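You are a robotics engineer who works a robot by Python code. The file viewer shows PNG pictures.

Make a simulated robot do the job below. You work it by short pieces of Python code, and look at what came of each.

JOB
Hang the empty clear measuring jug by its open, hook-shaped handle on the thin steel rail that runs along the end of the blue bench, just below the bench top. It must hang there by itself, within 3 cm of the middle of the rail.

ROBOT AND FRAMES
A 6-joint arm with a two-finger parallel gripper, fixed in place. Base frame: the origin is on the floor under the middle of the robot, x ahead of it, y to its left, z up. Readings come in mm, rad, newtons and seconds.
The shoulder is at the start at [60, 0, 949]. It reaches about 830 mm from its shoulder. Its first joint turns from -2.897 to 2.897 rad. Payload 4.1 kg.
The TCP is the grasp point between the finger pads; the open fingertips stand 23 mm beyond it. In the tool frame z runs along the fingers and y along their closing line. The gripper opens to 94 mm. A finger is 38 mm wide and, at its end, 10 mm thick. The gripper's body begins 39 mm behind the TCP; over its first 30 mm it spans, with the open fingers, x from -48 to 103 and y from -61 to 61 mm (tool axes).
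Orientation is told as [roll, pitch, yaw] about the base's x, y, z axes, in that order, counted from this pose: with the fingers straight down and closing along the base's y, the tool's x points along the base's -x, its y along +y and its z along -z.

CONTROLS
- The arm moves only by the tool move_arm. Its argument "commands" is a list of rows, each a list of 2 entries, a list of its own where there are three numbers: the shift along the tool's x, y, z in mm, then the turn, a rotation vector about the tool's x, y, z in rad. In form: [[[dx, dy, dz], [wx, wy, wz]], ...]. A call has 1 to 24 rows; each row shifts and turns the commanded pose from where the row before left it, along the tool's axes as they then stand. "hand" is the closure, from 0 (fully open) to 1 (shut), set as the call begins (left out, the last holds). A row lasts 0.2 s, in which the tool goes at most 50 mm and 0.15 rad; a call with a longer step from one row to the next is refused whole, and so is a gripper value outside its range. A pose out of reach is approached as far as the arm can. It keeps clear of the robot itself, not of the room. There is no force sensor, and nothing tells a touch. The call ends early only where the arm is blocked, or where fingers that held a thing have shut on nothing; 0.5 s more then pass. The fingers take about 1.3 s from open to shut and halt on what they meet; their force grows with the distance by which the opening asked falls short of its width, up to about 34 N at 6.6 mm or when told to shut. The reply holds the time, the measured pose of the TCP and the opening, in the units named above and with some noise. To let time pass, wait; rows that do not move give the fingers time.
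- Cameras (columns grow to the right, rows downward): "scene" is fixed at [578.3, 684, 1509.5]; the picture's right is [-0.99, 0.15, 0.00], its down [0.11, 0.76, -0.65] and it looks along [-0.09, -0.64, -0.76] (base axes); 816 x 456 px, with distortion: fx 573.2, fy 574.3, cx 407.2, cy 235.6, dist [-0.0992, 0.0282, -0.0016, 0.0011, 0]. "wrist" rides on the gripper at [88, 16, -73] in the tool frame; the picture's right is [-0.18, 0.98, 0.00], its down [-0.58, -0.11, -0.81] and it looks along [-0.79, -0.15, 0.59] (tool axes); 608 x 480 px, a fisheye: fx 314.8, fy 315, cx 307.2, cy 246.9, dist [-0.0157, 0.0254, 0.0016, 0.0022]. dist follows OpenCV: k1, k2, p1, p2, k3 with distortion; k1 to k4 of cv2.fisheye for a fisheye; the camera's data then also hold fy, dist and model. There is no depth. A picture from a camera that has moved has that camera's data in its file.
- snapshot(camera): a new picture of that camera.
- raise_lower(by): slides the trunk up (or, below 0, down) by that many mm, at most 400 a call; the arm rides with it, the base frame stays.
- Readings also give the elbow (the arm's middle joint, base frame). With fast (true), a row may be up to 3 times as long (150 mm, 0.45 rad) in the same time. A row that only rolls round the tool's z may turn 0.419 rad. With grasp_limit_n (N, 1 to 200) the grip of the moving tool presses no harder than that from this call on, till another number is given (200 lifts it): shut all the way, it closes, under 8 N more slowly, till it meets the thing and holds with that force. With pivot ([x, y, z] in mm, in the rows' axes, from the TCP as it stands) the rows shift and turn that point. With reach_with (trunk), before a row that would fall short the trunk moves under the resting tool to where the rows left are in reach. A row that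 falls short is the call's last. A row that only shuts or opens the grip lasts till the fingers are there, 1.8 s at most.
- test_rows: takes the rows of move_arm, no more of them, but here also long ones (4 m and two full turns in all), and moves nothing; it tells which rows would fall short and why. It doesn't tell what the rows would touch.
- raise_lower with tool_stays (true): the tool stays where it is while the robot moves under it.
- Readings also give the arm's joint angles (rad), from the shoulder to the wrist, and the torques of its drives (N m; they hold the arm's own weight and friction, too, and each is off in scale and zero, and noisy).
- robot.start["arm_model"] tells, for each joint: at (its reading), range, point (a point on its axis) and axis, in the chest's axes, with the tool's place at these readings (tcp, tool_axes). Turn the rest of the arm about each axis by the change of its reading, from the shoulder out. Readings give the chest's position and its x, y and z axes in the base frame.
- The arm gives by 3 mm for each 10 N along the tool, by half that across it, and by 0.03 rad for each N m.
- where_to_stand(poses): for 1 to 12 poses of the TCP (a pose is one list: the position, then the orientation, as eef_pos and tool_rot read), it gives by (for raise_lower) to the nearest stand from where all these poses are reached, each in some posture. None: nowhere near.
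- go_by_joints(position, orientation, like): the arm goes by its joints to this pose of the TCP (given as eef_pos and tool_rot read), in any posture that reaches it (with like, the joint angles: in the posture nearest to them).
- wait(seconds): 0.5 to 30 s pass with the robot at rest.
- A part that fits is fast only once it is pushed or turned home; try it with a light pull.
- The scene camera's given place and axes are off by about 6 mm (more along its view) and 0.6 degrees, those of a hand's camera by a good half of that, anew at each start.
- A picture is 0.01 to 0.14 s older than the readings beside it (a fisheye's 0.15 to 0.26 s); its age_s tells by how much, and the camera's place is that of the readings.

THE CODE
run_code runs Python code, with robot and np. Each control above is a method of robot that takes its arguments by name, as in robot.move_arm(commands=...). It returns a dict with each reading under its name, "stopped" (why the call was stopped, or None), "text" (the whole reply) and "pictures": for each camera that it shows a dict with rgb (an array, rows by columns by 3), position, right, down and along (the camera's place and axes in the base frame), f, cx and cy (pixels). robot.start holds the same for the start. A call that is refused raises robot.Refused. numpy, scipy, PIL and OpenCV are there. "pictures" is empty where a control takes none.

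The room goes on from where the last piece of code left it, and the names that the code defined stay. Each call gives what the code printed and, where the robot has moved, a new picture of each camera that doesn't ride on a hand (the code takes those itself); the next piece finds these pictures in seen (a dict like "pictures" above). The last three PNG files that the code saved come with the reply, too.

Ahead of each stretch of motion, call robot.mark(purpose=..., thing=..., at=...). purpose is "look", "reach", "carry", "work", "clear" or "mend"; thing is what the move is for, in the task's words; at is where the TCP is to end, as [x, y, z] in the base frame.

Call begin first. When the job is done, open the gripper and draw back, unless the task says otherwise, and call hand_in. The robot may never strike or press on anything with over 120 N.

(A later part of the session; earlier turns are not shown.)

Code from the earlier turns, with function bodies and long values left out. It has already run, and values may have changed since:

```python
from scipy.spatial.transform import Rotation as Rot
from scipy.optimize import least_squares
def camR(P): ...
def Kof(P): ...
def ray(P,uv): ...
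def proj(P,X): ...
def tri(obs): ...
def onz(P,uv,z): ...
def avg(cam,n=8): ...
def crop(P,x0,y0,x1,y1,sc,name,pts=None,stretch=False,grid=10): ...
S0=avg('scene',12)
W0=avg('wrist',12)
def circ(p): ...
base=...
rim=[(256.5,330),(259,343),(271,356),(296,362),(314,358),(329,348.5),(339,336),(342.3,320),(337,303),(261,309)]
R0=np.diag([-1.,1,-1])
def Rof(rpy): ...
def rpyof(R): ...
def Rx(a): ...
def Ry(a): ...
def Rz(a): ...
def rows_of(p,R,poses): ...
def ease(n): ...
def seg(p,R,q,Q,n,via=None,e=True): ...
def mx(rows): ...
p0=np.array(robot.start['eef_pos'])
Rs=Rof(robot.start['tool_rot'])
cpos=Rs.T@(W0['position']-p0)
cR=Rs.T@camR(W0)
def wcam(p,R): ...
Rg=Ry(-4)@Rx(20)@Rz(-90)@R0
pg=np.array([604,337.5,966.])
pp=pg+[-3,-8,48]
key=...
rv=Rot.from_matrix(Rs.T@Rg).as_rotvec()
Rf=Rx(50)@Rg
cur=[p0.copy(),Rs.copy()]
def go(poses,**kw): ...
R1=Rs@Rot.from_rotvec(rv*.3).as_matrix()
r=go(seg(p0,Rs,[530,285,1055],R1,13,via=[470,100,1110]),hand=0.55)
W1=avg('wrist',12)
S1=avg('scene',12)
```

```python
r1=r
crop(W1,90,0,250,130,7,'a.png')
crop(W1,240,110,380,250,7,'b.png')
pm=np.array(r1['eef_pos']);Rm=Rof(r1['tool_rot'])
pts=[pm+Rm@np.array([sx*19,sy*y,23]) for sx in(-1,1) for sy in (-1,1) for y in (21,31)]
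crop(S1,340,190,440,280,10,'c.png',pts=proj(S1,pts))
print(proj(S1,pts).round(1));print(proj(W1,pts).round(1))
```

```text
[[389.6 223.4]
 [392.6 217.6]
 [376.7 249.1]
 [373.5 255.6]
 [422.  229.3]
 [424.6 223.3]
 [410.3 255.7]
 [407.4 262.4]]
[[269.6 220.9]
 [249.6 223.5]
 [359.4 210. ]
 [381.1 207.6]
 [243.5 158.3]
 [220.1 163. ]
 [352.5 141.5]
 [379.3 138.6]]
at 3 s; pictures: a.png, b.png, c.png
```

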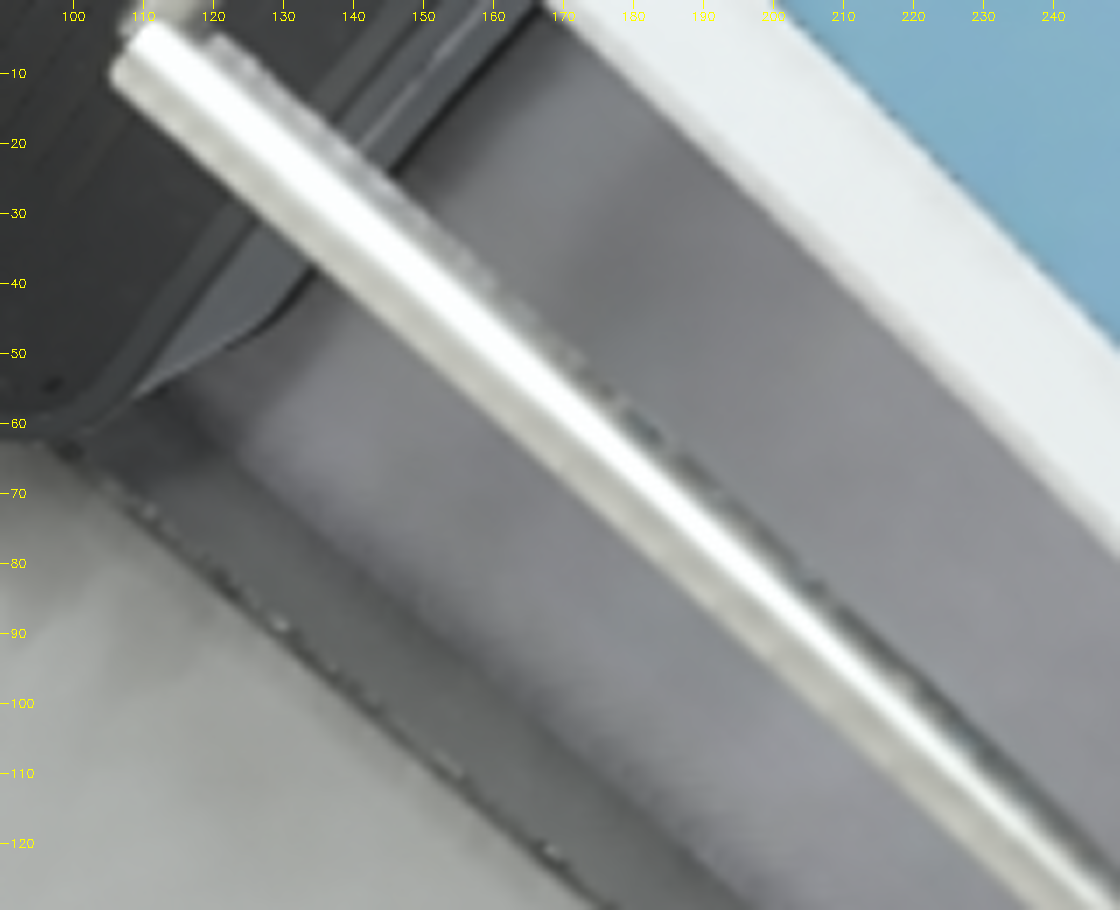

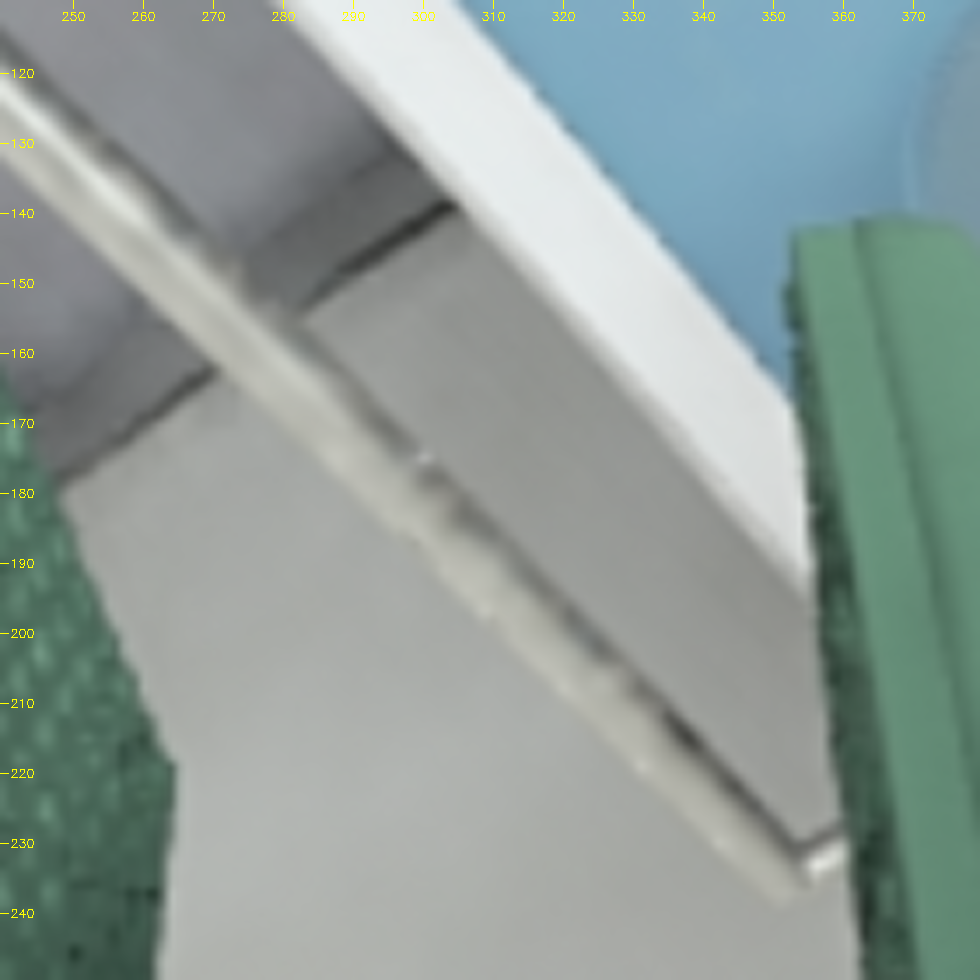

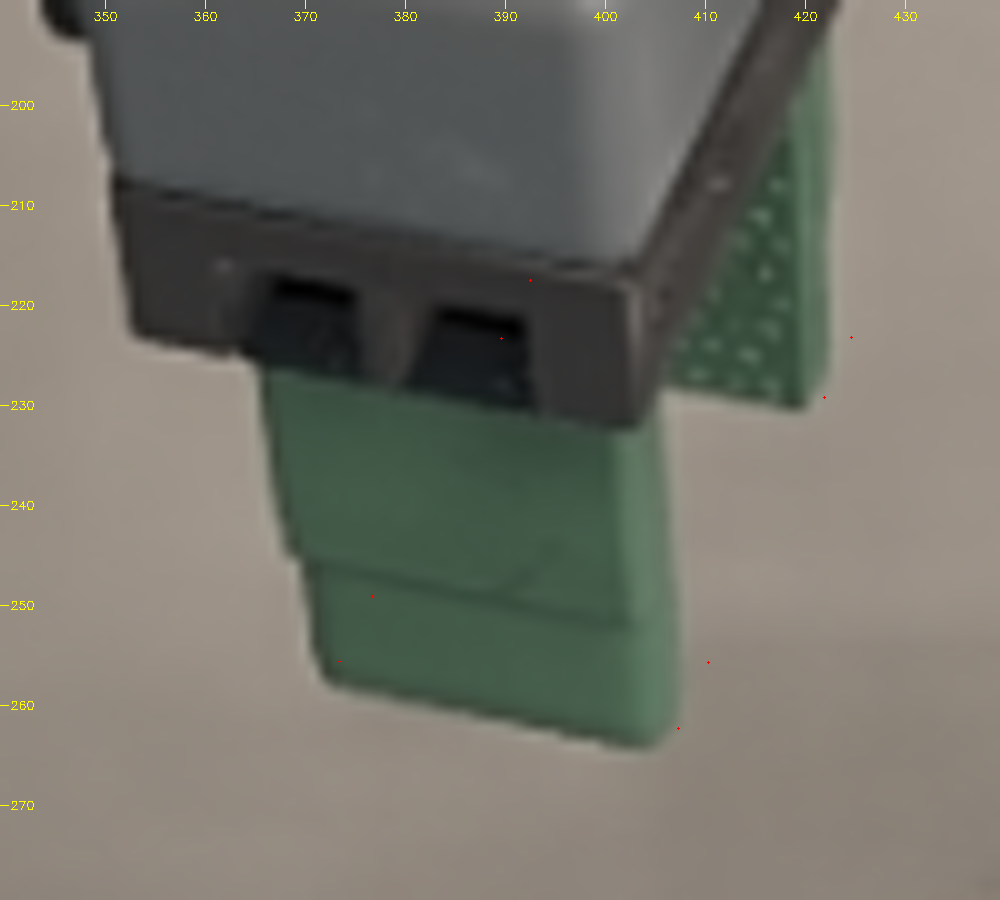

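```python
def adj(P,x):
    Q=dict(P);M=camR(P);Q['position']=P['position']+M@x[:3];M=M@Rot.from_rotvec(np.radians(x[3:6])).as_matrix()
    Q.update(right=M[:,0],down=M[:,1],along=M[:,2]);return Q
def linedist(P,uv,a,d):
    r=ray(P,np.array(uv,float).reshape(-1,2));n=np.cross(r,d);n/=np.linalg.norm(n,axis=1)[:,None];return n@(a-P['position'])
def circres(P,uvs,c,rad):
    d=ray(P,np.array(uvs,float));X=P['position']+d*((c[2]-P['position'][2])/d[:,2])[:,None];return np.linalg.norm(X[:,:2]-c[:2],axis=1)-rad
rimW1=[(402.5,186),(417,168.5),(433,159),(450,152.3),(471,149.8),(486,153.5),(506,183),(502,200),(488,219),(466,237.5),(448,244.3),(430,247)]
baseW1=[(369.5,134),(373,118),(385,104),(400,97),(412,95.6),(424,97.3),(437,108),(442,125),(437,142),(426,153.5),(407,162.3),(388,158.5)]
railE={'S0':[(470,275.3),(504,271.8),(470,286.3),(503,282.3),(210,306.7),(250,301.7),(212,316.3),(229,314.4)],
'W1':[(106.5,12.5),(134,38),(170,68.5),(200,95),(236,129),(121.5,4.3),(145,24),(210,84),(240,113.5),(258,150),(270.5,162.3),(283,155.5),(320,194),(340,215),(351,228),(330,219.5),(349,237.5)],
'W0':[(545,2),(556.3,2),(528,73),(540.5,73),(517,119),(528,119),(502,178),(511,172)]}
blueE={'S0':[(135,344.6),(200,337.6),(250,331.6),(480,303.6),(580,290.7)],'W1':[(202,0.5),(226,25),(249,49),(305,111),(330,140),(351,165)],'W0':[(606,71),(585,128),(560,187),(535,232)]}
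ptsO=[{'S0':(159.5,376.7),'W0':(556.3,222.5),'W1':(448,235.5)},{'S0':(542,279.5),'W1':(65,21.7)},{'S0':(210.3,316.5),'W1':(353.5,230.2),'W0':(505,190.3)},{'S0':(503.3,282.3),'W1':(119,3)}]
fing=[('S0',pm+Rm@[-19,31,23],(371.7,258)),('S0',pm+Rm@[19,31,23],(405.5,264.7)),('S0',pm+Rm@[19,-21,23],(420,230.7)),
('W1',pm+Rm@[-19,-21,23],(264.5,219)),('W1',pm+Rm@[19,-21,23],(238,160.5)),('W1',pm+Rm@[19,21,23],(352.5,142)),
('W0',p0+Rs@[-19,-47,23],(214.5,229)),('W0',p0+Rs@[19,-47,23],(181,173.5)),('W0',p0+Rs@[19,47,23],(421,136)),('W0',p0+Rs@[-19,47,23],(415,203))]
def cams(x): return {'S0':adj(S0,x[:6]),'W0':adj(W0,x[6:12]),'W1':adj(W1,x[6:12])}
def res(x):
    C=cams(x);ry,rz,rr,sl,by,bz,jx,jy,rb,rt,zt=x[12:23];o=[x[:3]/[4,4,8],x[3:6]/.4,x[6:9]/2.2,x[9:12]/.25]
    d=np.array([1,sl,0.])
    for k,v in railE.items(): o.append((np.abs(linedist(C[k],v,np.array([578,ry,rz]),d))-rr)/1.2)
    for k,v in blueE.items(): o.append(linedist(C[k],v,np.array([578,by,bz]),d)/1.2)
    o+= [circres(C['S0'],base,np.array([jx,jy,bz+1.5]),rb),circres(C['W1'],baseW1,np.array([jx,jy,bz+1.5]),rb),circres(C['S0'],rim,np.array([jx,jy,zt]),rt),circres(C['W1'],rimW1[1:],np.array([jx,jy,zt]),rt)]
    for i,ob in enumerate(ptsO):
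        for k,uv in ob.items(): o.append((proj(C[k],x[23+3*i:26+3*i])-uv)/1.2)
    for k,X,uv in fing: o.append((proj(C[k],X)-uv)/(1.2 if k[0]=='S' else 3))
    return np.concatenate(o)
x0=np.r_[np.zeros(12),189,794,8,0,270,852,648,339.5,39.4,48,970,np.concatenate([tri([(globals()[k],uv) for k,uv in ob.items()])[0] for ob in ptsO])]
sol=least_squares(res,x0,loss='soft_l1');X=sol.x;sd=np.sqrt(np.diag(np.linalg.inv(sol.jac.T@sol.jac)))
np.set_printoptions(suppress=True,linewidth=170)
print(X[:12].round(2));print('ry,rz,rr,sl,by,bz,jx,jy,rb,rt,zt',X[12:23].round(3),sd[12:23].round(2));print(X[23:].reshape(-1,3).round(1));print(res(X).round(1))
C=cams(X)
def onx(P,uv,x):
    d=ray(P,uv); return P['position']+d*(x-P['position'][0])/d[0]
jx,jy,zt=X[18],X[19],X[22]
for uv,z in [((294,364),zt-3),((309,362),zt-3),((294.5,385),zt-3),((310.3,383),zt-3),((298,280.5),zt)]: print(onz(C['S0'],uv,z).round(1))
print(tri([(C['S0'],(311.5,423)),(C['W1'],(478,104))]))
for uv in [(496,160),(505,156),(514,151.5),(519,147),(521,142),(519,138),(510,129),(495,116),(480,104),(496,164),(510,157),(523,149),(525.5,143),(523,137),(510,125),(495,112),(481,101)]: print(uv,(onx(C['W1'],uv,jx-8)-[jx,jy,zt]).round(1))
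```

```text
[ 0.22 -1.42  3.01  0.03  0.15 -0.17  1.35 -0.24  0.94 -0.06  0.05 -0.1 ]
ry,rz,rr,sl,by,bz,jx,jy,rb,rt,zt [188.647 795.362   7.989   0.001 270.522 857.857 644.091 340.26   39.012  47.18  973.84 ] [1.36 1.68 0.27 0.   1.11 1.85 0.92 0.93 0.31 0.38 1.41]
[[ 837.   321.8  856.1]
 [  63.9 -186.7  218.1]
 [ 795.9  197.3  795.2]
 [ 353.8  193.8  788.6]]
[ 0.1 -0.4  0.4  0.1  0.4 -0.4  0.6 -0.1  0.4 -0.2  0.2 -0.4  0.6 -0.2 -0.1  0.1 -0.7 -0.1 -0.6 -0.6  0.2  1.1  0.1 -0.4  0.1  0.2  1.   0.8  0.2  0.2  0.5  0.4 -0.1
 -0.1 -1.3 -0.4 -1.5 -1.8  1.   2.2  0.2  2.2 -0.3 -1.4 -1.   0.1  0.4  0.1  0.   0.1  0.4  0.1 -0.2 -0.6 -0.4 -0.  -2.1 -0.6  2.2  0.8 -0.4  0.4  0.1 -0.   0.1 -0.5
  0.1  0.2  0.5  0.1 -0.8  0.1  0.2 -0.1 -0.5 -0.3  0.7  0.4  0.2  0.1 -0.4  0.8 -1.3 -0.9  0.1  0.4 -0.  -0.2 -0.2  0.3 -0.1  0.2  0.8  0.3 -0.5 -0.3  0.1  0.1  0.4
 -0.3 -2.3 -0.   0.1  0.8 -0.   0.5  0.5 -0.8 -0.5  1.2  0.2 -0.2  0.3  0.1  0.4 -0.2  0.7  0.  -0.5  0.1 -0.5  0.1 -0.3 -0.2 -0.2 -0.6  0.  -0.4  0.3  0.1  0.6  0.6
  0.5 -0.9 -1.1 -0.4  0.9  0.   0.5 -0.5 -0.3 -0.  -0.2  0.9]
[651.3 387.6 970.8]
[635.6 387.4 970.8]
[651.4 411.5 970.8]
[635.3 411.4 970.8]
[643.6 282.9 973.8]
(array([645.6, 415.7, 878.4]), [array([0.6, 0.4]), array([-0.1,  0.8])])
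(496, 160) [ -8.   47.1 -10.1]
(505, 156) [-8.  54.9 -9.3]
(514, 151.5) [-8.  63.1 -8.9]
(519, 147) [ -8.   68.9 -10.5]
(521, 142) [ -8.   73.2 -14.1]
(519, 138) [ -8.   74.5 -18.9]
(510, 129) [ -8.   74.7 -32.7]
(495, 116) [ -8.   74.1 -56.1]
(480, 104) [ -8.   73.1 -81.7]
(496, 164) [-8.  45.  -6.6]
(510, 157) [-8.  57.5 -5.9]
(523, 149) [-8.  70.2 -6.7]
(525.5, 143) [ -8.   75.4 -10.9]
(523, 137) [ -8.   77.7 -17.7]
(510, 125) [ -8.   77.5 -36.9]
(495, 112) [ -8.   77.1 -60.9]
(481, 101) [ -8.   76.2 -85. ]
at 3 s; pictures: none, as the robot has not moved
```

```python
pg=np.array([jx-47.2+4.0,jy-2,zt-4]); pp=pg+[-3,-6,44]; print(pg,pp)
robot.mark(purpose='reach',thing='clear measuring jug',at=pg.tolist())
r2=go(seg(cur[0],cur[1],pp,Rg,11,via=[575,325,1045]))
W2=avg('wrist',12);S2=avg('scene',12)
def ring(c,r,n=48): 
    a=np.linspace(0,2*np.pi,n,endpoint=False);return np.array(c)+np.c_[r*np.cos(a),r*np.sin(a),0*a]
mod=np.r_[ring([jx,jy,zt],X[21]),ring([jx,jy,X[17]+1.5],X[20]),[[x,X[12],X[13]] for x in range(350,805,15)],[[x,X[16],X[17]] for x in range(350,805,15)]]
crop(W2,0,0,608,320,2,'a.png',grid=50,pts=proj(adj(W2,X[6:12]),mod))
crop(W2,280,0,520,280,4,'b.png',grid=20,stretch=True,pts=proj(adj(W2,X[6:12]),mod))
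```

```text
[600.89057278 338.2603937  969.84012329] [ 597.89057278  332.2603937  1013.84012329]
max step (np.float64(11.541412727458795), np.float64(0.13392501442836904))
t: 5.8
eef_pos: [597.4, 331.9, 1013.1]
tool_rot: [0.07, 0.344, -1.552]
gripper_width: 42.0
joint angles: [-0.476, 0.843, 0.0, 0.688, 0.278, 1.395, 2.023]
joint torques: [-0.78, -20.13, -0.55, -7.79, 0.35, -0.23, 0.03]
elbow: [287.0, 120.8, 1130.2]
joints allow a turn about the tool's z of: [0.873, -4.887]
trunk travel left (down, up): [-379.0, 211.0]
chest position: [-0.9, 1.6, 949.9]
chest axes: [[1.0, 0.0, 0.0], [0.0, 1.0, -0.0002], [0.0, 0.0002, 1.0]]
err [-0.5 -0.4 -0.7] [-0.004  0.004 -0.005] None
at 6 s; pictures: scene, a.png, b.png
```

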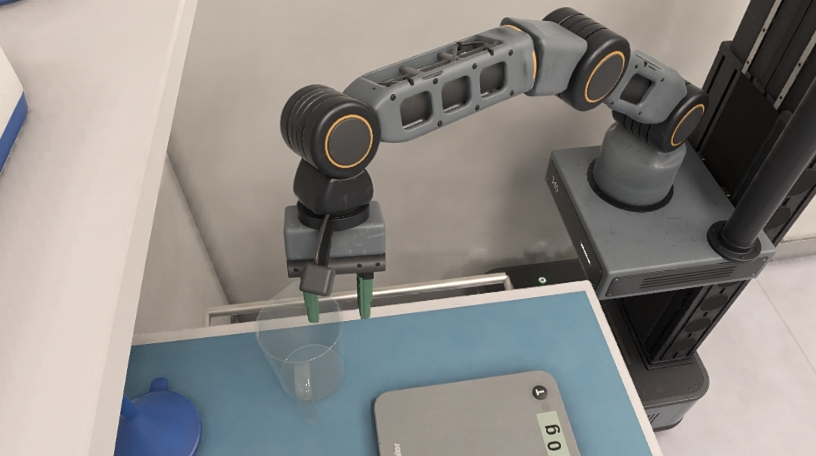

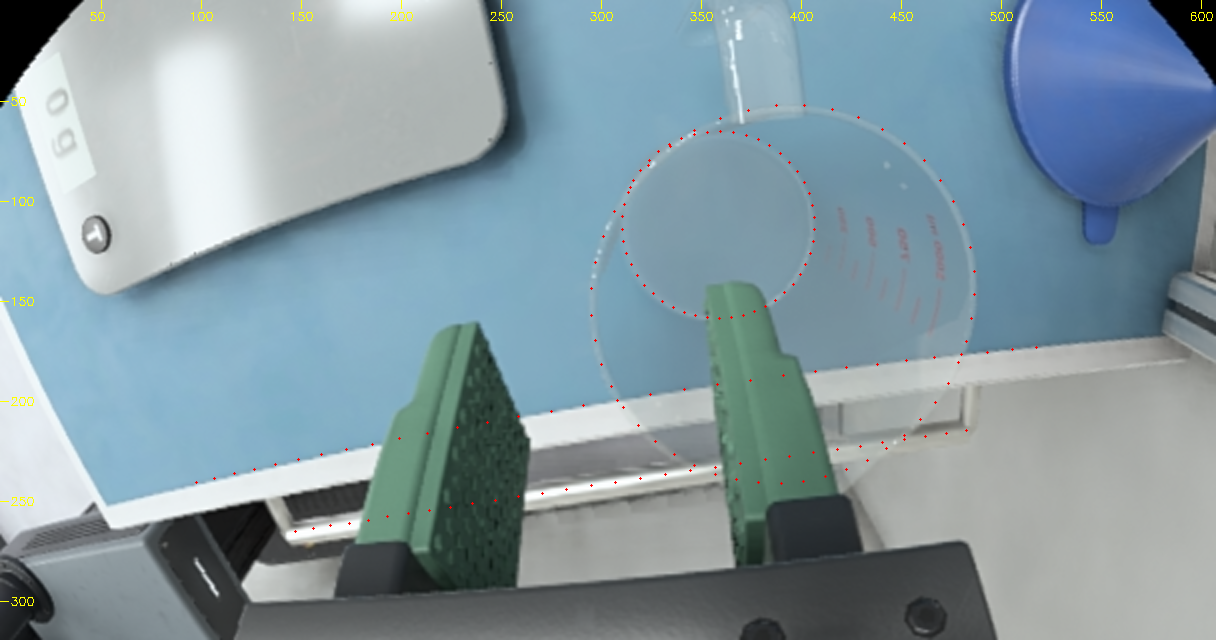

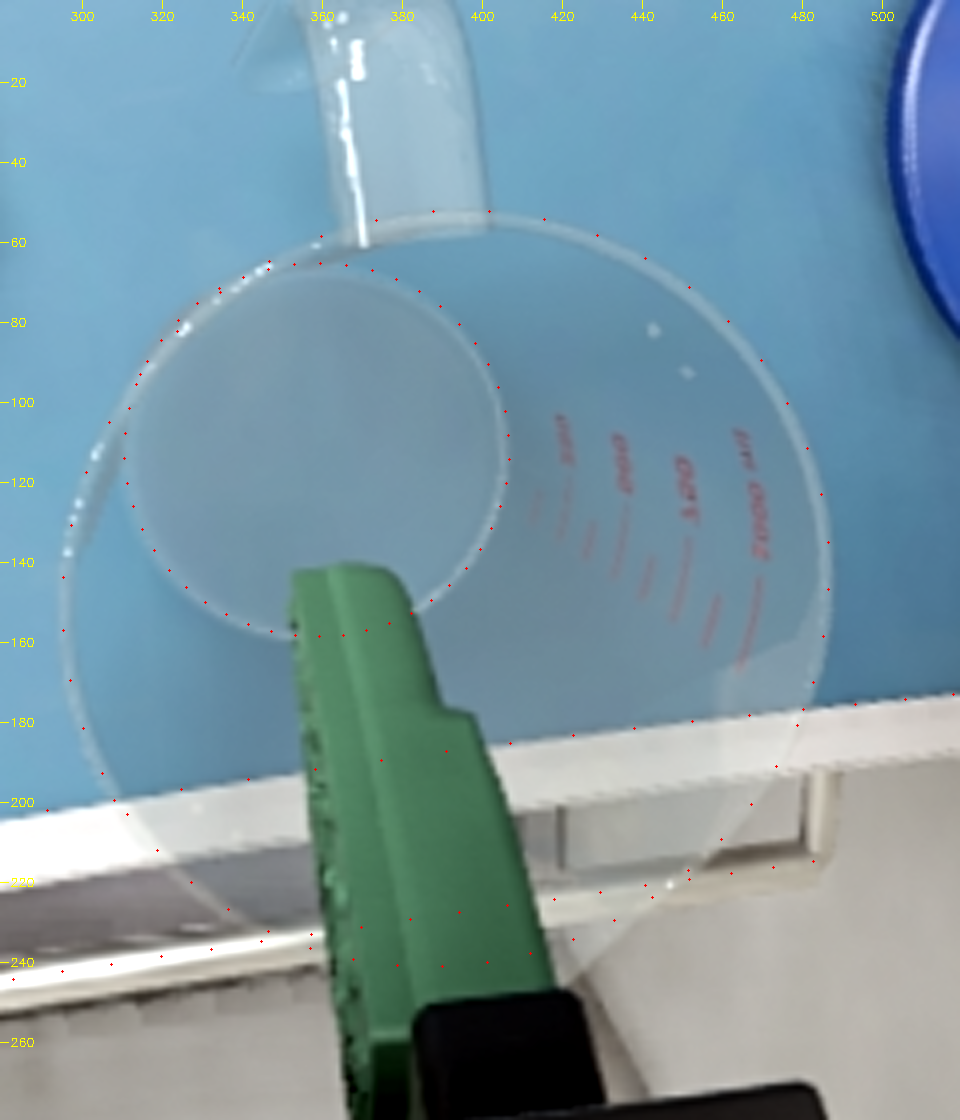

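```python
robot.mark(purpose='reach',thing='clear measuring jug',at=pg.tolist())
r3=go(seg(cur[0],cur[1],pg,Rg,5))
r3=go([(pg,Rg)],hand=1.0,grasp_limit_n=22)
W3=avg('wrist',12);S3=avg('scene',12)
crop(W3,0,0,608,340,2,'a.png',grid=50,pts=proj(adj(W3,X[6:12]),mod))
crop(S3,230,260,400,440,6,'b.png',grid=20,stretch=True,pts=proj(adj(S3,X[:6]),mod))
```

```text
max step (np.float64(11.679011026623709), np.float64(1.114283644710351e-16))
t: 7.3
eef_pos: [601.1, 337.8, 968.6]
tool_rot: [0.071, 0.343, -1.551]
gripper_width: 42.0
joint angles: [-0.483, 0.86, 0.0, 0.787, 0.284, 1.281, 1.993]
joint torques: [-0.34, -20.45, -0.37, -7.99, 0.41, -0.24, 0.06]
elbow: [291.2, 121.2, 1124.9]
joints allow a turn about the tool's z of: [0.873, -4.887]
trunk travel left (down, up): [-379.0, 211.0]
chest position: [-0.9, 1.5, 949.9]
chest axes: [[1.0, 0.0, 0.0], [0.0, 1.0, -0.0001], [0.0, 0.0001, 1.0]]
err [ 0.2 -0.5 -1.2] [-0.005  0.003 -0.004] None
max step (np.float64(0.0), np.float64(3.040379142786803e-17))
t: 9.2
eef_pos: [600.7, 337.8, 968.5]
tool_rot: [0.072, 0.35, -1.551]
gripper_width: 9.7
joint angles: [-0.482, 0.855, 0.0, 0.798, 0.291, 1.274, 1.988]
joint torques: [0.38, -20.56, -0.53, -7.64, 0.35, -0.25, 0.09]
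elbow: [292.5, 120.3, 1125.5]
joints allow a turn about the tool's z of: [0.873, -4.887]
trunk travel left (down, up): [-379.0, 211.0]
chest position: [-0.9, 1.5, 949.9]
chest axes: [[1.0, 0.0, 0.0001], [0.0, 1.0, -0.0002], [-0.0001, 0.0002, 1.0]]
err [-0.2 -0.5 -1.3] [ 0.002  0.002 -0.005] None
at 9 s; pictures: scene, a.png, b.png
```

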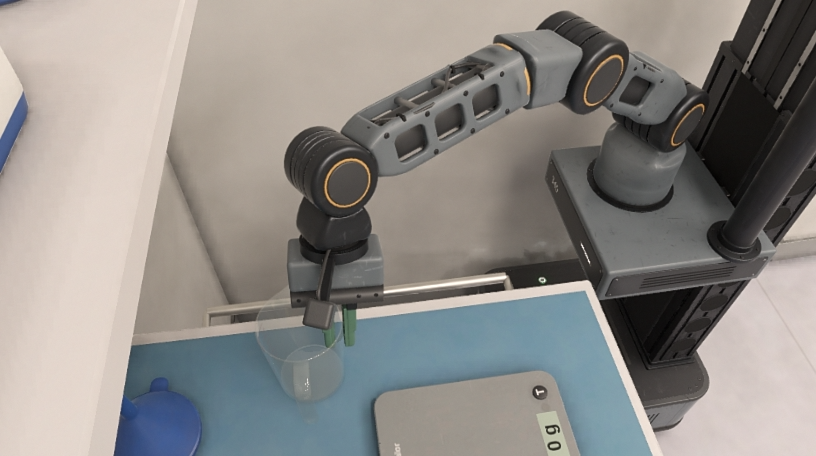

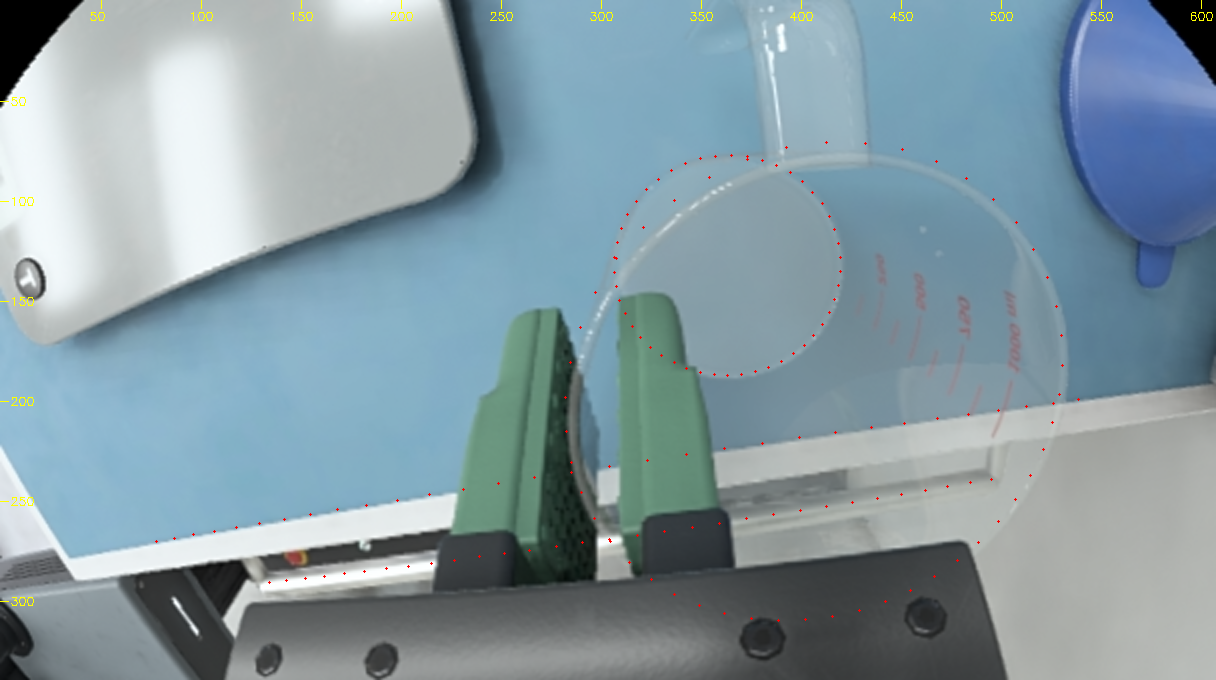

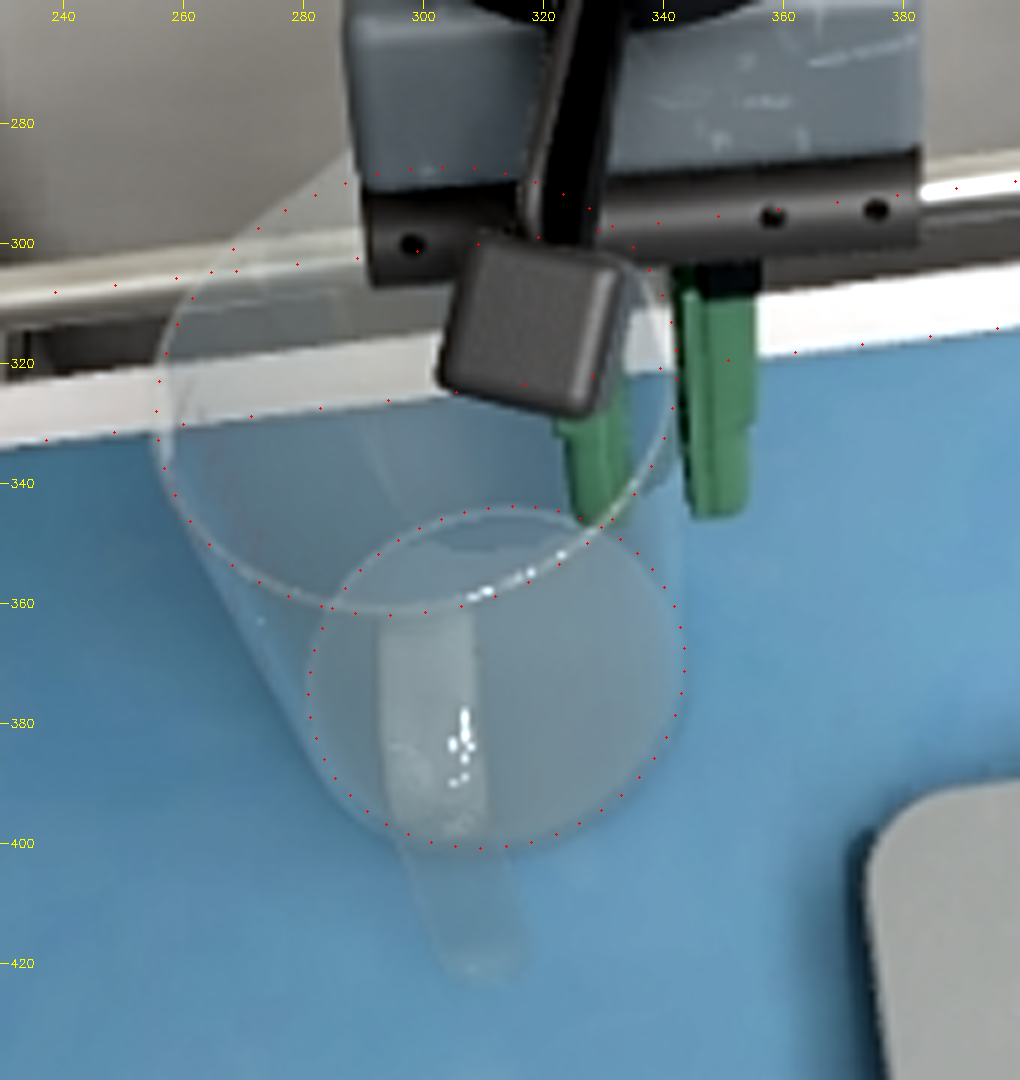

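```python
J0=np.array([644.6,339.3,973.8]); pgm=np.array(r3['eef_pos']); tcpJ=pgm-J0
rail=np.array([575,X[12],X[13]])
hp=np.array([[0,47,-8],[0,66,-8],[0,73,-12],[0,75.5,-19],[0,75,-93]])
hpts=np.concatenate([np.linspace(hp[i],hp[i+1],8) for i in range(4)])
jug=np.concatenate([ring([0,0,z],47.7+z*8.2/116,36) for z in np.linspace(0,-116,24)]+[hpts+[8,0,0],hpts-[8,0,0]])
def tool(O,th): return (O+Rx(th)@tcpJ+[0,0.4,1.0],Rx(th)@Rg)
def Oat(ry_,rz_,th): return rail-Rx(th)@np.array([0,ry_,rz_])
def clear(O,th):
    Q=O+jug@Rx(th).T
    db=np.linalg.norm(np.c_[np.maximum(253-Q[:,1],0),np.maximum(np.maximum(Q[:,2]-857.8,825-Q[:,2]),0)],axis=1).min()
    return round(db,1),round(np.linalg.norm(Q[:,1:]-rail[1:],axis=1).min()-8,1)
O1=Oat(60,-130,35);B=[J0,J0+[0,-5,75],np.array([580,70,1040]),O1]
carry=[]
for s in ease(20):
    O=(1-s)**3*B[0]+3*s*(1-s)**2*B[1]+3*s*s*(1-s)*B[2]+s**3*B[3];u=np.clip((s-.3)/.7,0,1);th=35*(3*u*u-2*u**3)
    carry.append(tool(O,th));print(O.round(),round(th),clear(O,th))
rows=rows_of(cur[0],cur[1],carry+[tool(Oat(65,-19,52),52)]);print(mx(rows[:-1]),robot.test_rows(commands=rows)['text'])
print(onx(C['W0'],(530,191),801),onx(C['W0'],(531,182),801))
for x in (700,800,880):print(onx(C['W0'],(537,93),x).round(),onx(C['W0'],(562,120),x).round())
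```

```text
[645. 339. 979.] 0 (np.float64(4.9), np.float64(121.3))
[644. 336. 985.] 0 (np.float64(11.2), np.float64(122.9))
[643. 332. 992.] 0 (np.float64(18.5), np.float64(123.5))
[ 641.  324. 1000.] 0 (np.float64(26.0), np.float64(122.3))
[ 639.  312. 1007.] 0 (np.float64(33.0), np.float64(119.2))
[ 635.  296. 1013.] 0 (np.float64(38.9), np.float64(114.2))
[ 630.  277. 1017.] 0 (np.float64(43.0), np.float64(108.1))
[ 624.  254. 1019.] 1 (np.float64(44.8), np.float64(102.1))
[ 618.  229. 1018.] 3 (np.float64(44.9), np.float64(96.4))
[ 612.  202. 1013.] 7 (np.float64(44.7), np.float64(90.9))
[ 605.  176. 1006.] 11 (np.float64(45.2), np.float64(85.2))
[599. 150. 996.] 16 (np.float64(49.5), np.float64(79.0))
[593. 127. 982.] 21 (np.float64(56.1), np.float64(72.3))
[588. 108. 966.] 25 (np.float64(63.4), np.float64(64.9))
[583.  92. 948.] 29 (np.float64(67.6), np.float64(56.6))
[580.  80. 930.] 31 (np.float64(67.9), np.float64(47.0))
[578.  73. 911.] 33 (np.float64(68.8), np.float64(36.4))
[576.  68. 894.] 34 (np.float64(70.7), np.float64(25.6))
[575.  66. 879.] 35 (np.float64(72.6), np.float64(18.5))
[575.  65. 867.] 35 (np.float64(73.3), np.float64(16.8))
(np.float64(27.961307224419603), np.float64(0.08315117103536579)) every row is in reach
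[801.         263.27088009 797.19029613] [801.         279.90248457 771.20692847]
[700. 392. 558.] [700. 386. 682.]
[800. 545. 366.] [800. 537. 527.]
[880. 667. 213.] [880. 658. 403.]
at 9 s; pictures: scene
```

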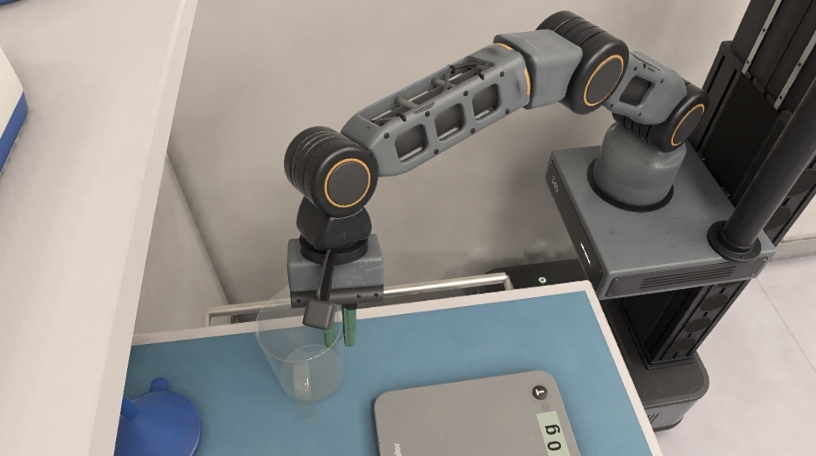

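```python
robot.mark(purpose='carry',thing='clear measuring jug',at=tool(Oat(65,-19,52),52)[0].tolist())
r4=go(carry)
W4=avg('wrist',12);S4=avg('scene',12)
Rgm=Rof(r3['tool_rot'])
def jugw(r,pts):
    return np.array(r['eef_pos'])+(np.array(pts)-tcpJ)@(Rof(r['tool_rot'])@Rgm.T).T
jm=np.r_[ring([0,0,0],47.2),ring([0,0,-114.5],39),hpts+[8,0,0],hpts-[8,0,0]]
fixed=np.array([[x,X[12],X[13]] for x in range(350,805,15)]+[[x,X[16],X[17]] for x in range(350,805,15)])
m=np.r_[jugw(r4,jm),fixed]
crop(W4,0,0,608,340,2,'a.png',grid=50,pts=proj(adj(W4,X[6:12]),m))
crop(S4,280,150,450,330,6,'b.png',grid=20,stretch=True,pts=proj(adj(S4,X[:6]),m))
crop(W4,280,0,480,130,6,'c.png',grid=20,stretch=True,pts=proj(adj(W4,X[6:12]),m))
```

```text
max step (np.float64(27.961307224419603), np.float64(0.08315117103536579))
t: 13.7
eef_pos: [530.5, 65.7, 862.5]
tool_rot: [0.1, 0.953, -1.534]
gripper_width: 9.6
joint angles: [0.169, 0.606, 0.0, 1.78, 1.07, 1.189, 0.757]
joint torques: [-0.85, -15.75, -0.34, -6.55, 0.82, 0.71, 0.11]
elbow: [265.5, -33.4, 1184.5]
joints allow a turn about the tool's z of: [2.269, -3.665]
trunk travel left (down, up): [-379.0, 211.0]
chest position: [-0.9, 1.4, 949.9]
chest axes: [[1.0, 0.0, 0.0], [0.0, 1.0, 0.0], [0.0, 0.0, 1.0]]
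err [-0.6 -1.4 -0.7] [-0.006 -0.    -0.005] None
at 14 s; pictures: scene, a.png, b.png, c.png
```

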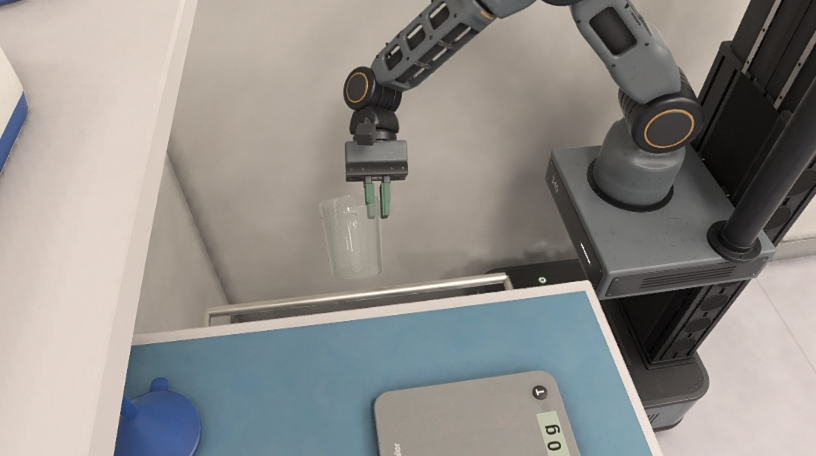

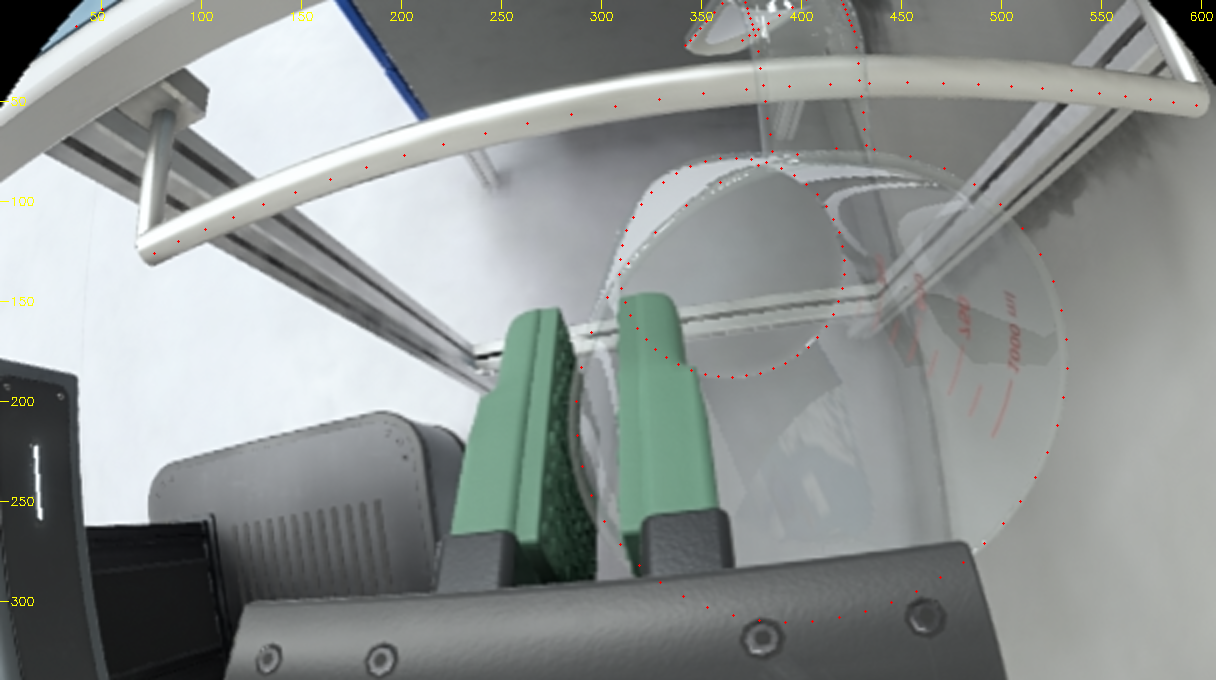

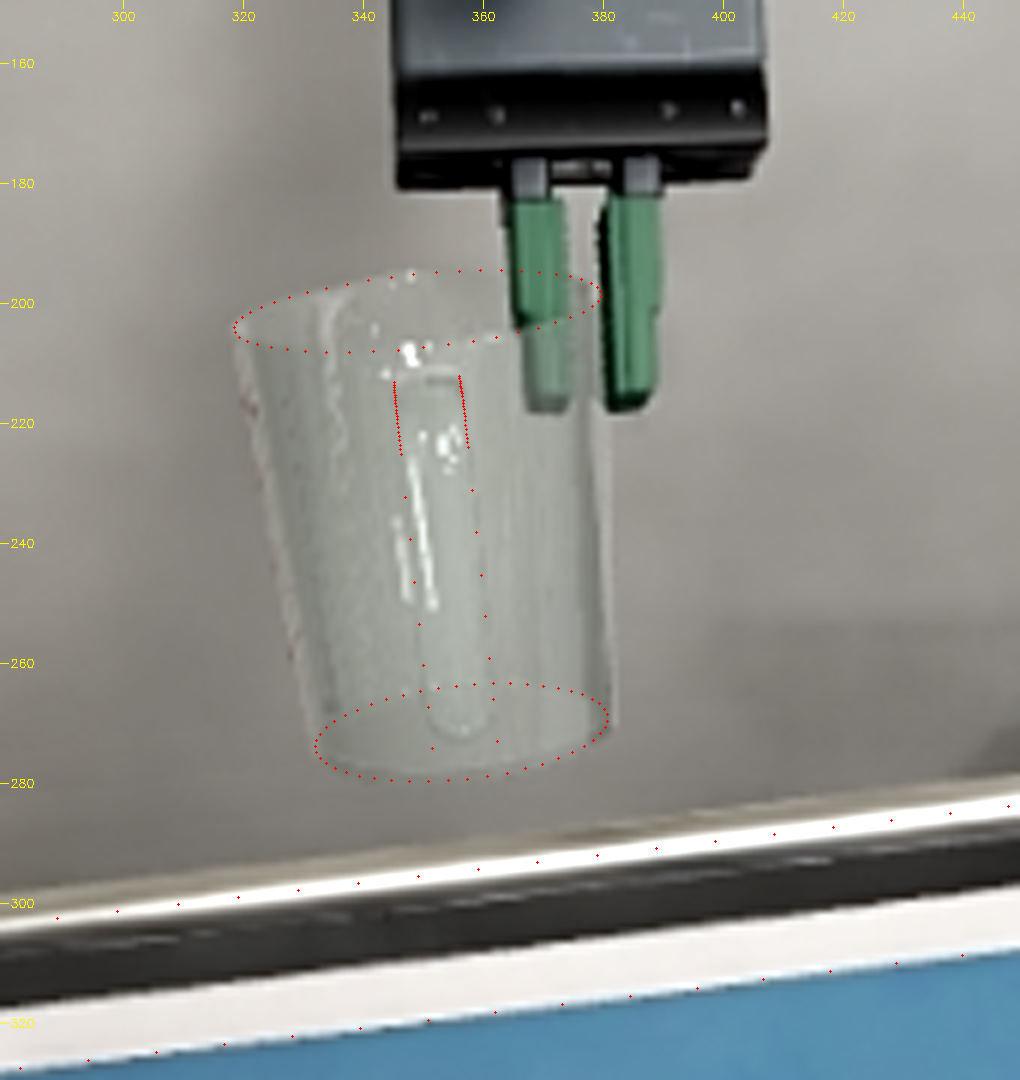

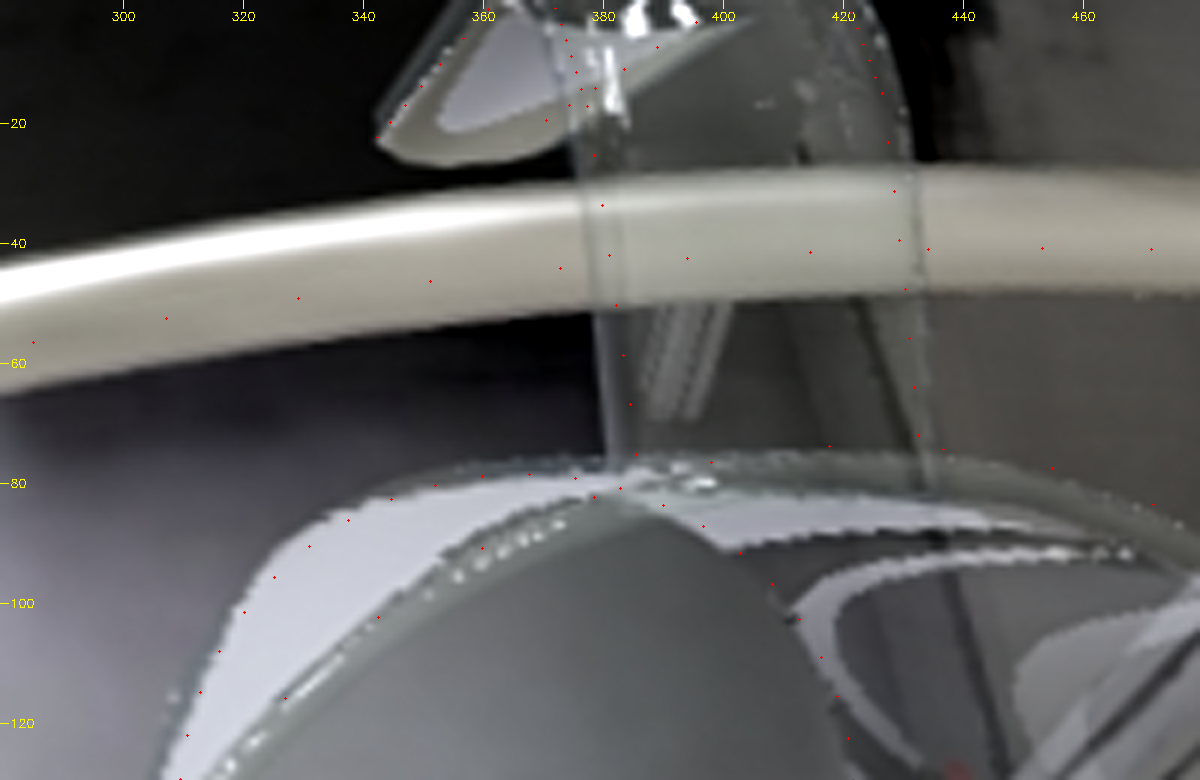

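```python
def camJ(W,r):
    P=adj(W,X[6:12]);T=(Rof(r['tool_rot'])@Rgm.T).T;Q=dict(P)
    Q['position']=T@(P['position']-np.array(r['eef_pos']))+tcpJ
    for k in('right','down','along'):Q[k]=T@P[k]
    return Q,T
Q,T=camJ(W4,r4);print(Q['position'],'rail in J',T@(rail-np.array(r4['eef_pos']))+tcpJ)
print('tip',onz(Q,(358,27),-91),'base',onz(Q,(368,76),-115),'rim',onz(Q,(407,78),0),'htop',onz(Q,(378,40),-6),onz(Q,(432,40),-6))
g=W4['rgb'].mean(2);P=adj(W4,X[6:12])
for u in (240,270,300,330,360,400,450,500):
    v0=int(np.interp(u,*proj(P,fixed[:31]).T));col=g[v0-15:v0+16,u];d=np.diff(col);a=v0-15+np.argmax(d[:12])+.5;b=v0-15+18+np.argmin(d[18:])+.5
    print(u,a,b,linedist(P,[(u,a),(u,b)],rail,np.array([1,0,0.])).round(1),onz(Q,(u,(a+b)/2),-131).round(1))
print(onz(P,(72,124.5),795.4),onz(P,(603,51),795.4),onz(P,(80,111),795.4),onz(P,(587,40),795.4))
```

```text
[-31.93701711  53.91893277  93.47347884] rail in J [  -0.02222648   61.60463928 -130.58499291]
tip [ -0.13280049  71.12424029 -91.        ] base [   5.60553756   40.30837522 -115.        ] rim [-3.47112405 46.18300871  0.        ] htop [-9.34380138 58.51874773 -6.        ] [ 8.06059074 57.64480829 -6.        ]
240 53.5 72.5 [ 9.2 -4.1] [ -76.1   64.3 -131. ]
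270 46.5 67.5 [ 9.2 -5.5] [ -55.2   63.5 -131. ]
300 40.5 61.5 [ 9.3 -5.4] [ -34.5   63.6 -131. ]
330 35.5 56.5 [ 9.5 -5.2] [ -14.1   63.8 -131. ]
360 30.5 53.5 [10.6 -5.7] [   6.5   64.1 -131. ]
400 27.5 49.5 [10.6 -5.2] [  34.7   64.3 -131. ]
450 28.5 47.5 [ 9.2 -4.9] [  72.6   63.7 -131. ]
500 30.5 49.5 [ 9.1 -5.6] [ 115.3   63.3 -131. ]
[343.82515381 192.46003196 795.4       ] [808.89358674 190.79443572 795.4       ] [352.87582773 202.17952442 795.4       ] [792.53349782 200.42288394 795.4       ]
at 14 s; pictures: none, as the robot has not moved
```

```python
rail0=rail.copy(); rail=rail0+Rx(35)@np.array([0,3.0,0])
from scipy.interpolate import PchipInterpolator as PC
f=PC([-130,-106,-70,-34,-21],[[63,35],[56.5,36.5],[57.5,43],[59,50.5],[63,52]])
ins=[]
for s in ease(14):
    z=-130+109*s;y,th=f(z);O=Oat(y,z,th);ins.append(tool(O,th));print(round(z),round(y,1),round(th),O.round(),clear(O,th))
robot.mark(purpose='carry',thing='clear measuring jug',at=ins[-1][0].tolist())
r5=go(ins)
W5=avg('wrist',12);S5=avg('scene',12)
m=np.r_[jugw(r5,jm),fixed+(rail-rail0)*.7]
crop(W5,0,0,608,340,2,'a.png',grid=50,pts=proj(adj(W5,X[6:12]),m))
crop(S5,300,220,430,330,8,'b.png',grid=20,stretch=True,pts=proj(adj(S5,X[:6]),m))
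```

```text
-126 61.5 35 [575.  68. 865.] (np.float64(70.0), np.float64(16.3))
-121 59.4 35 [575.  73. 861.] (np.float64(65.2), np.float64(12.5))
-113 57.4 36 [575.  78. 855.] (np.float64(59.6), np.float64(9.7))
-105 56.5 37 [575.  83. 848.] (np.float64(54.7), np.float64(8.3))
-96 56.6 38 [575.  88. 838.] (np.float64(51.2), np.float64(7.7))
-86 56.9 40 [575.  93. 827.] (np.float64(48.6), np.float64(7.3))
-76 57.3 42 [575.  98. 815.] (np.float64(47.1), np.float64(7.0))
-65 57.6 44 [575. 104. 804.] (np.float64(46.8), np.float64(6.6))
-55 57.9 46 [575. 111. 794.] (np.float64(45.9), np.float64(6.1))
-46 58.3 48 [575. 118. 784.] (np.float64(45.2), np.float64(5.8))
-38 58.7 50 [575. 125. 776.] (np.float64(45.1), np.float64(5.7))
-30 59.6 51 [575. 130. 770.] (np.float64(45.1), np.float64(6.1))
-25 61.5 52 [575. 133. 764.] (np.float64(46.9), np.float64(6.7))
-21 63.0 52 [575. 136. 760.] (np.float64(47.9), np.float64(4.4))
max step (np.float64(12.872578254520748), np.float64(0.03927003723997639))
t: 16.8
eef_pos: [532.2, 138.5, 757.2]
tool_rot: [0.127, 1.25, -1.506]
gripper_width: 9.6
joint angles: [0.063, 0.965, 0.0, 1.71, 1.429, 1.286, 0.443]
joint torques: [-0.38, -17.17, -0.3, -4.16, 0.51, 1.18, 0.02]
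elbow: [335.6, -18.5, 1093.9]
joints allow a turn about the tool's z of: [2.443, -3.316]
trunk travel left (down, up): [-379.0, 211.0]
chest position: [-0.8, 1.4, 949.9]
chest axes: [[1.0, 0.0, -0.0001], [0.0, 1.0, 0.0], [0.0001, 0.0, 1.0]]
err [ 1.1 -0.9  0.3] [-0.005  0.003 -0.001] None
at 17 s; pictures: scene, a.png, b.png
```

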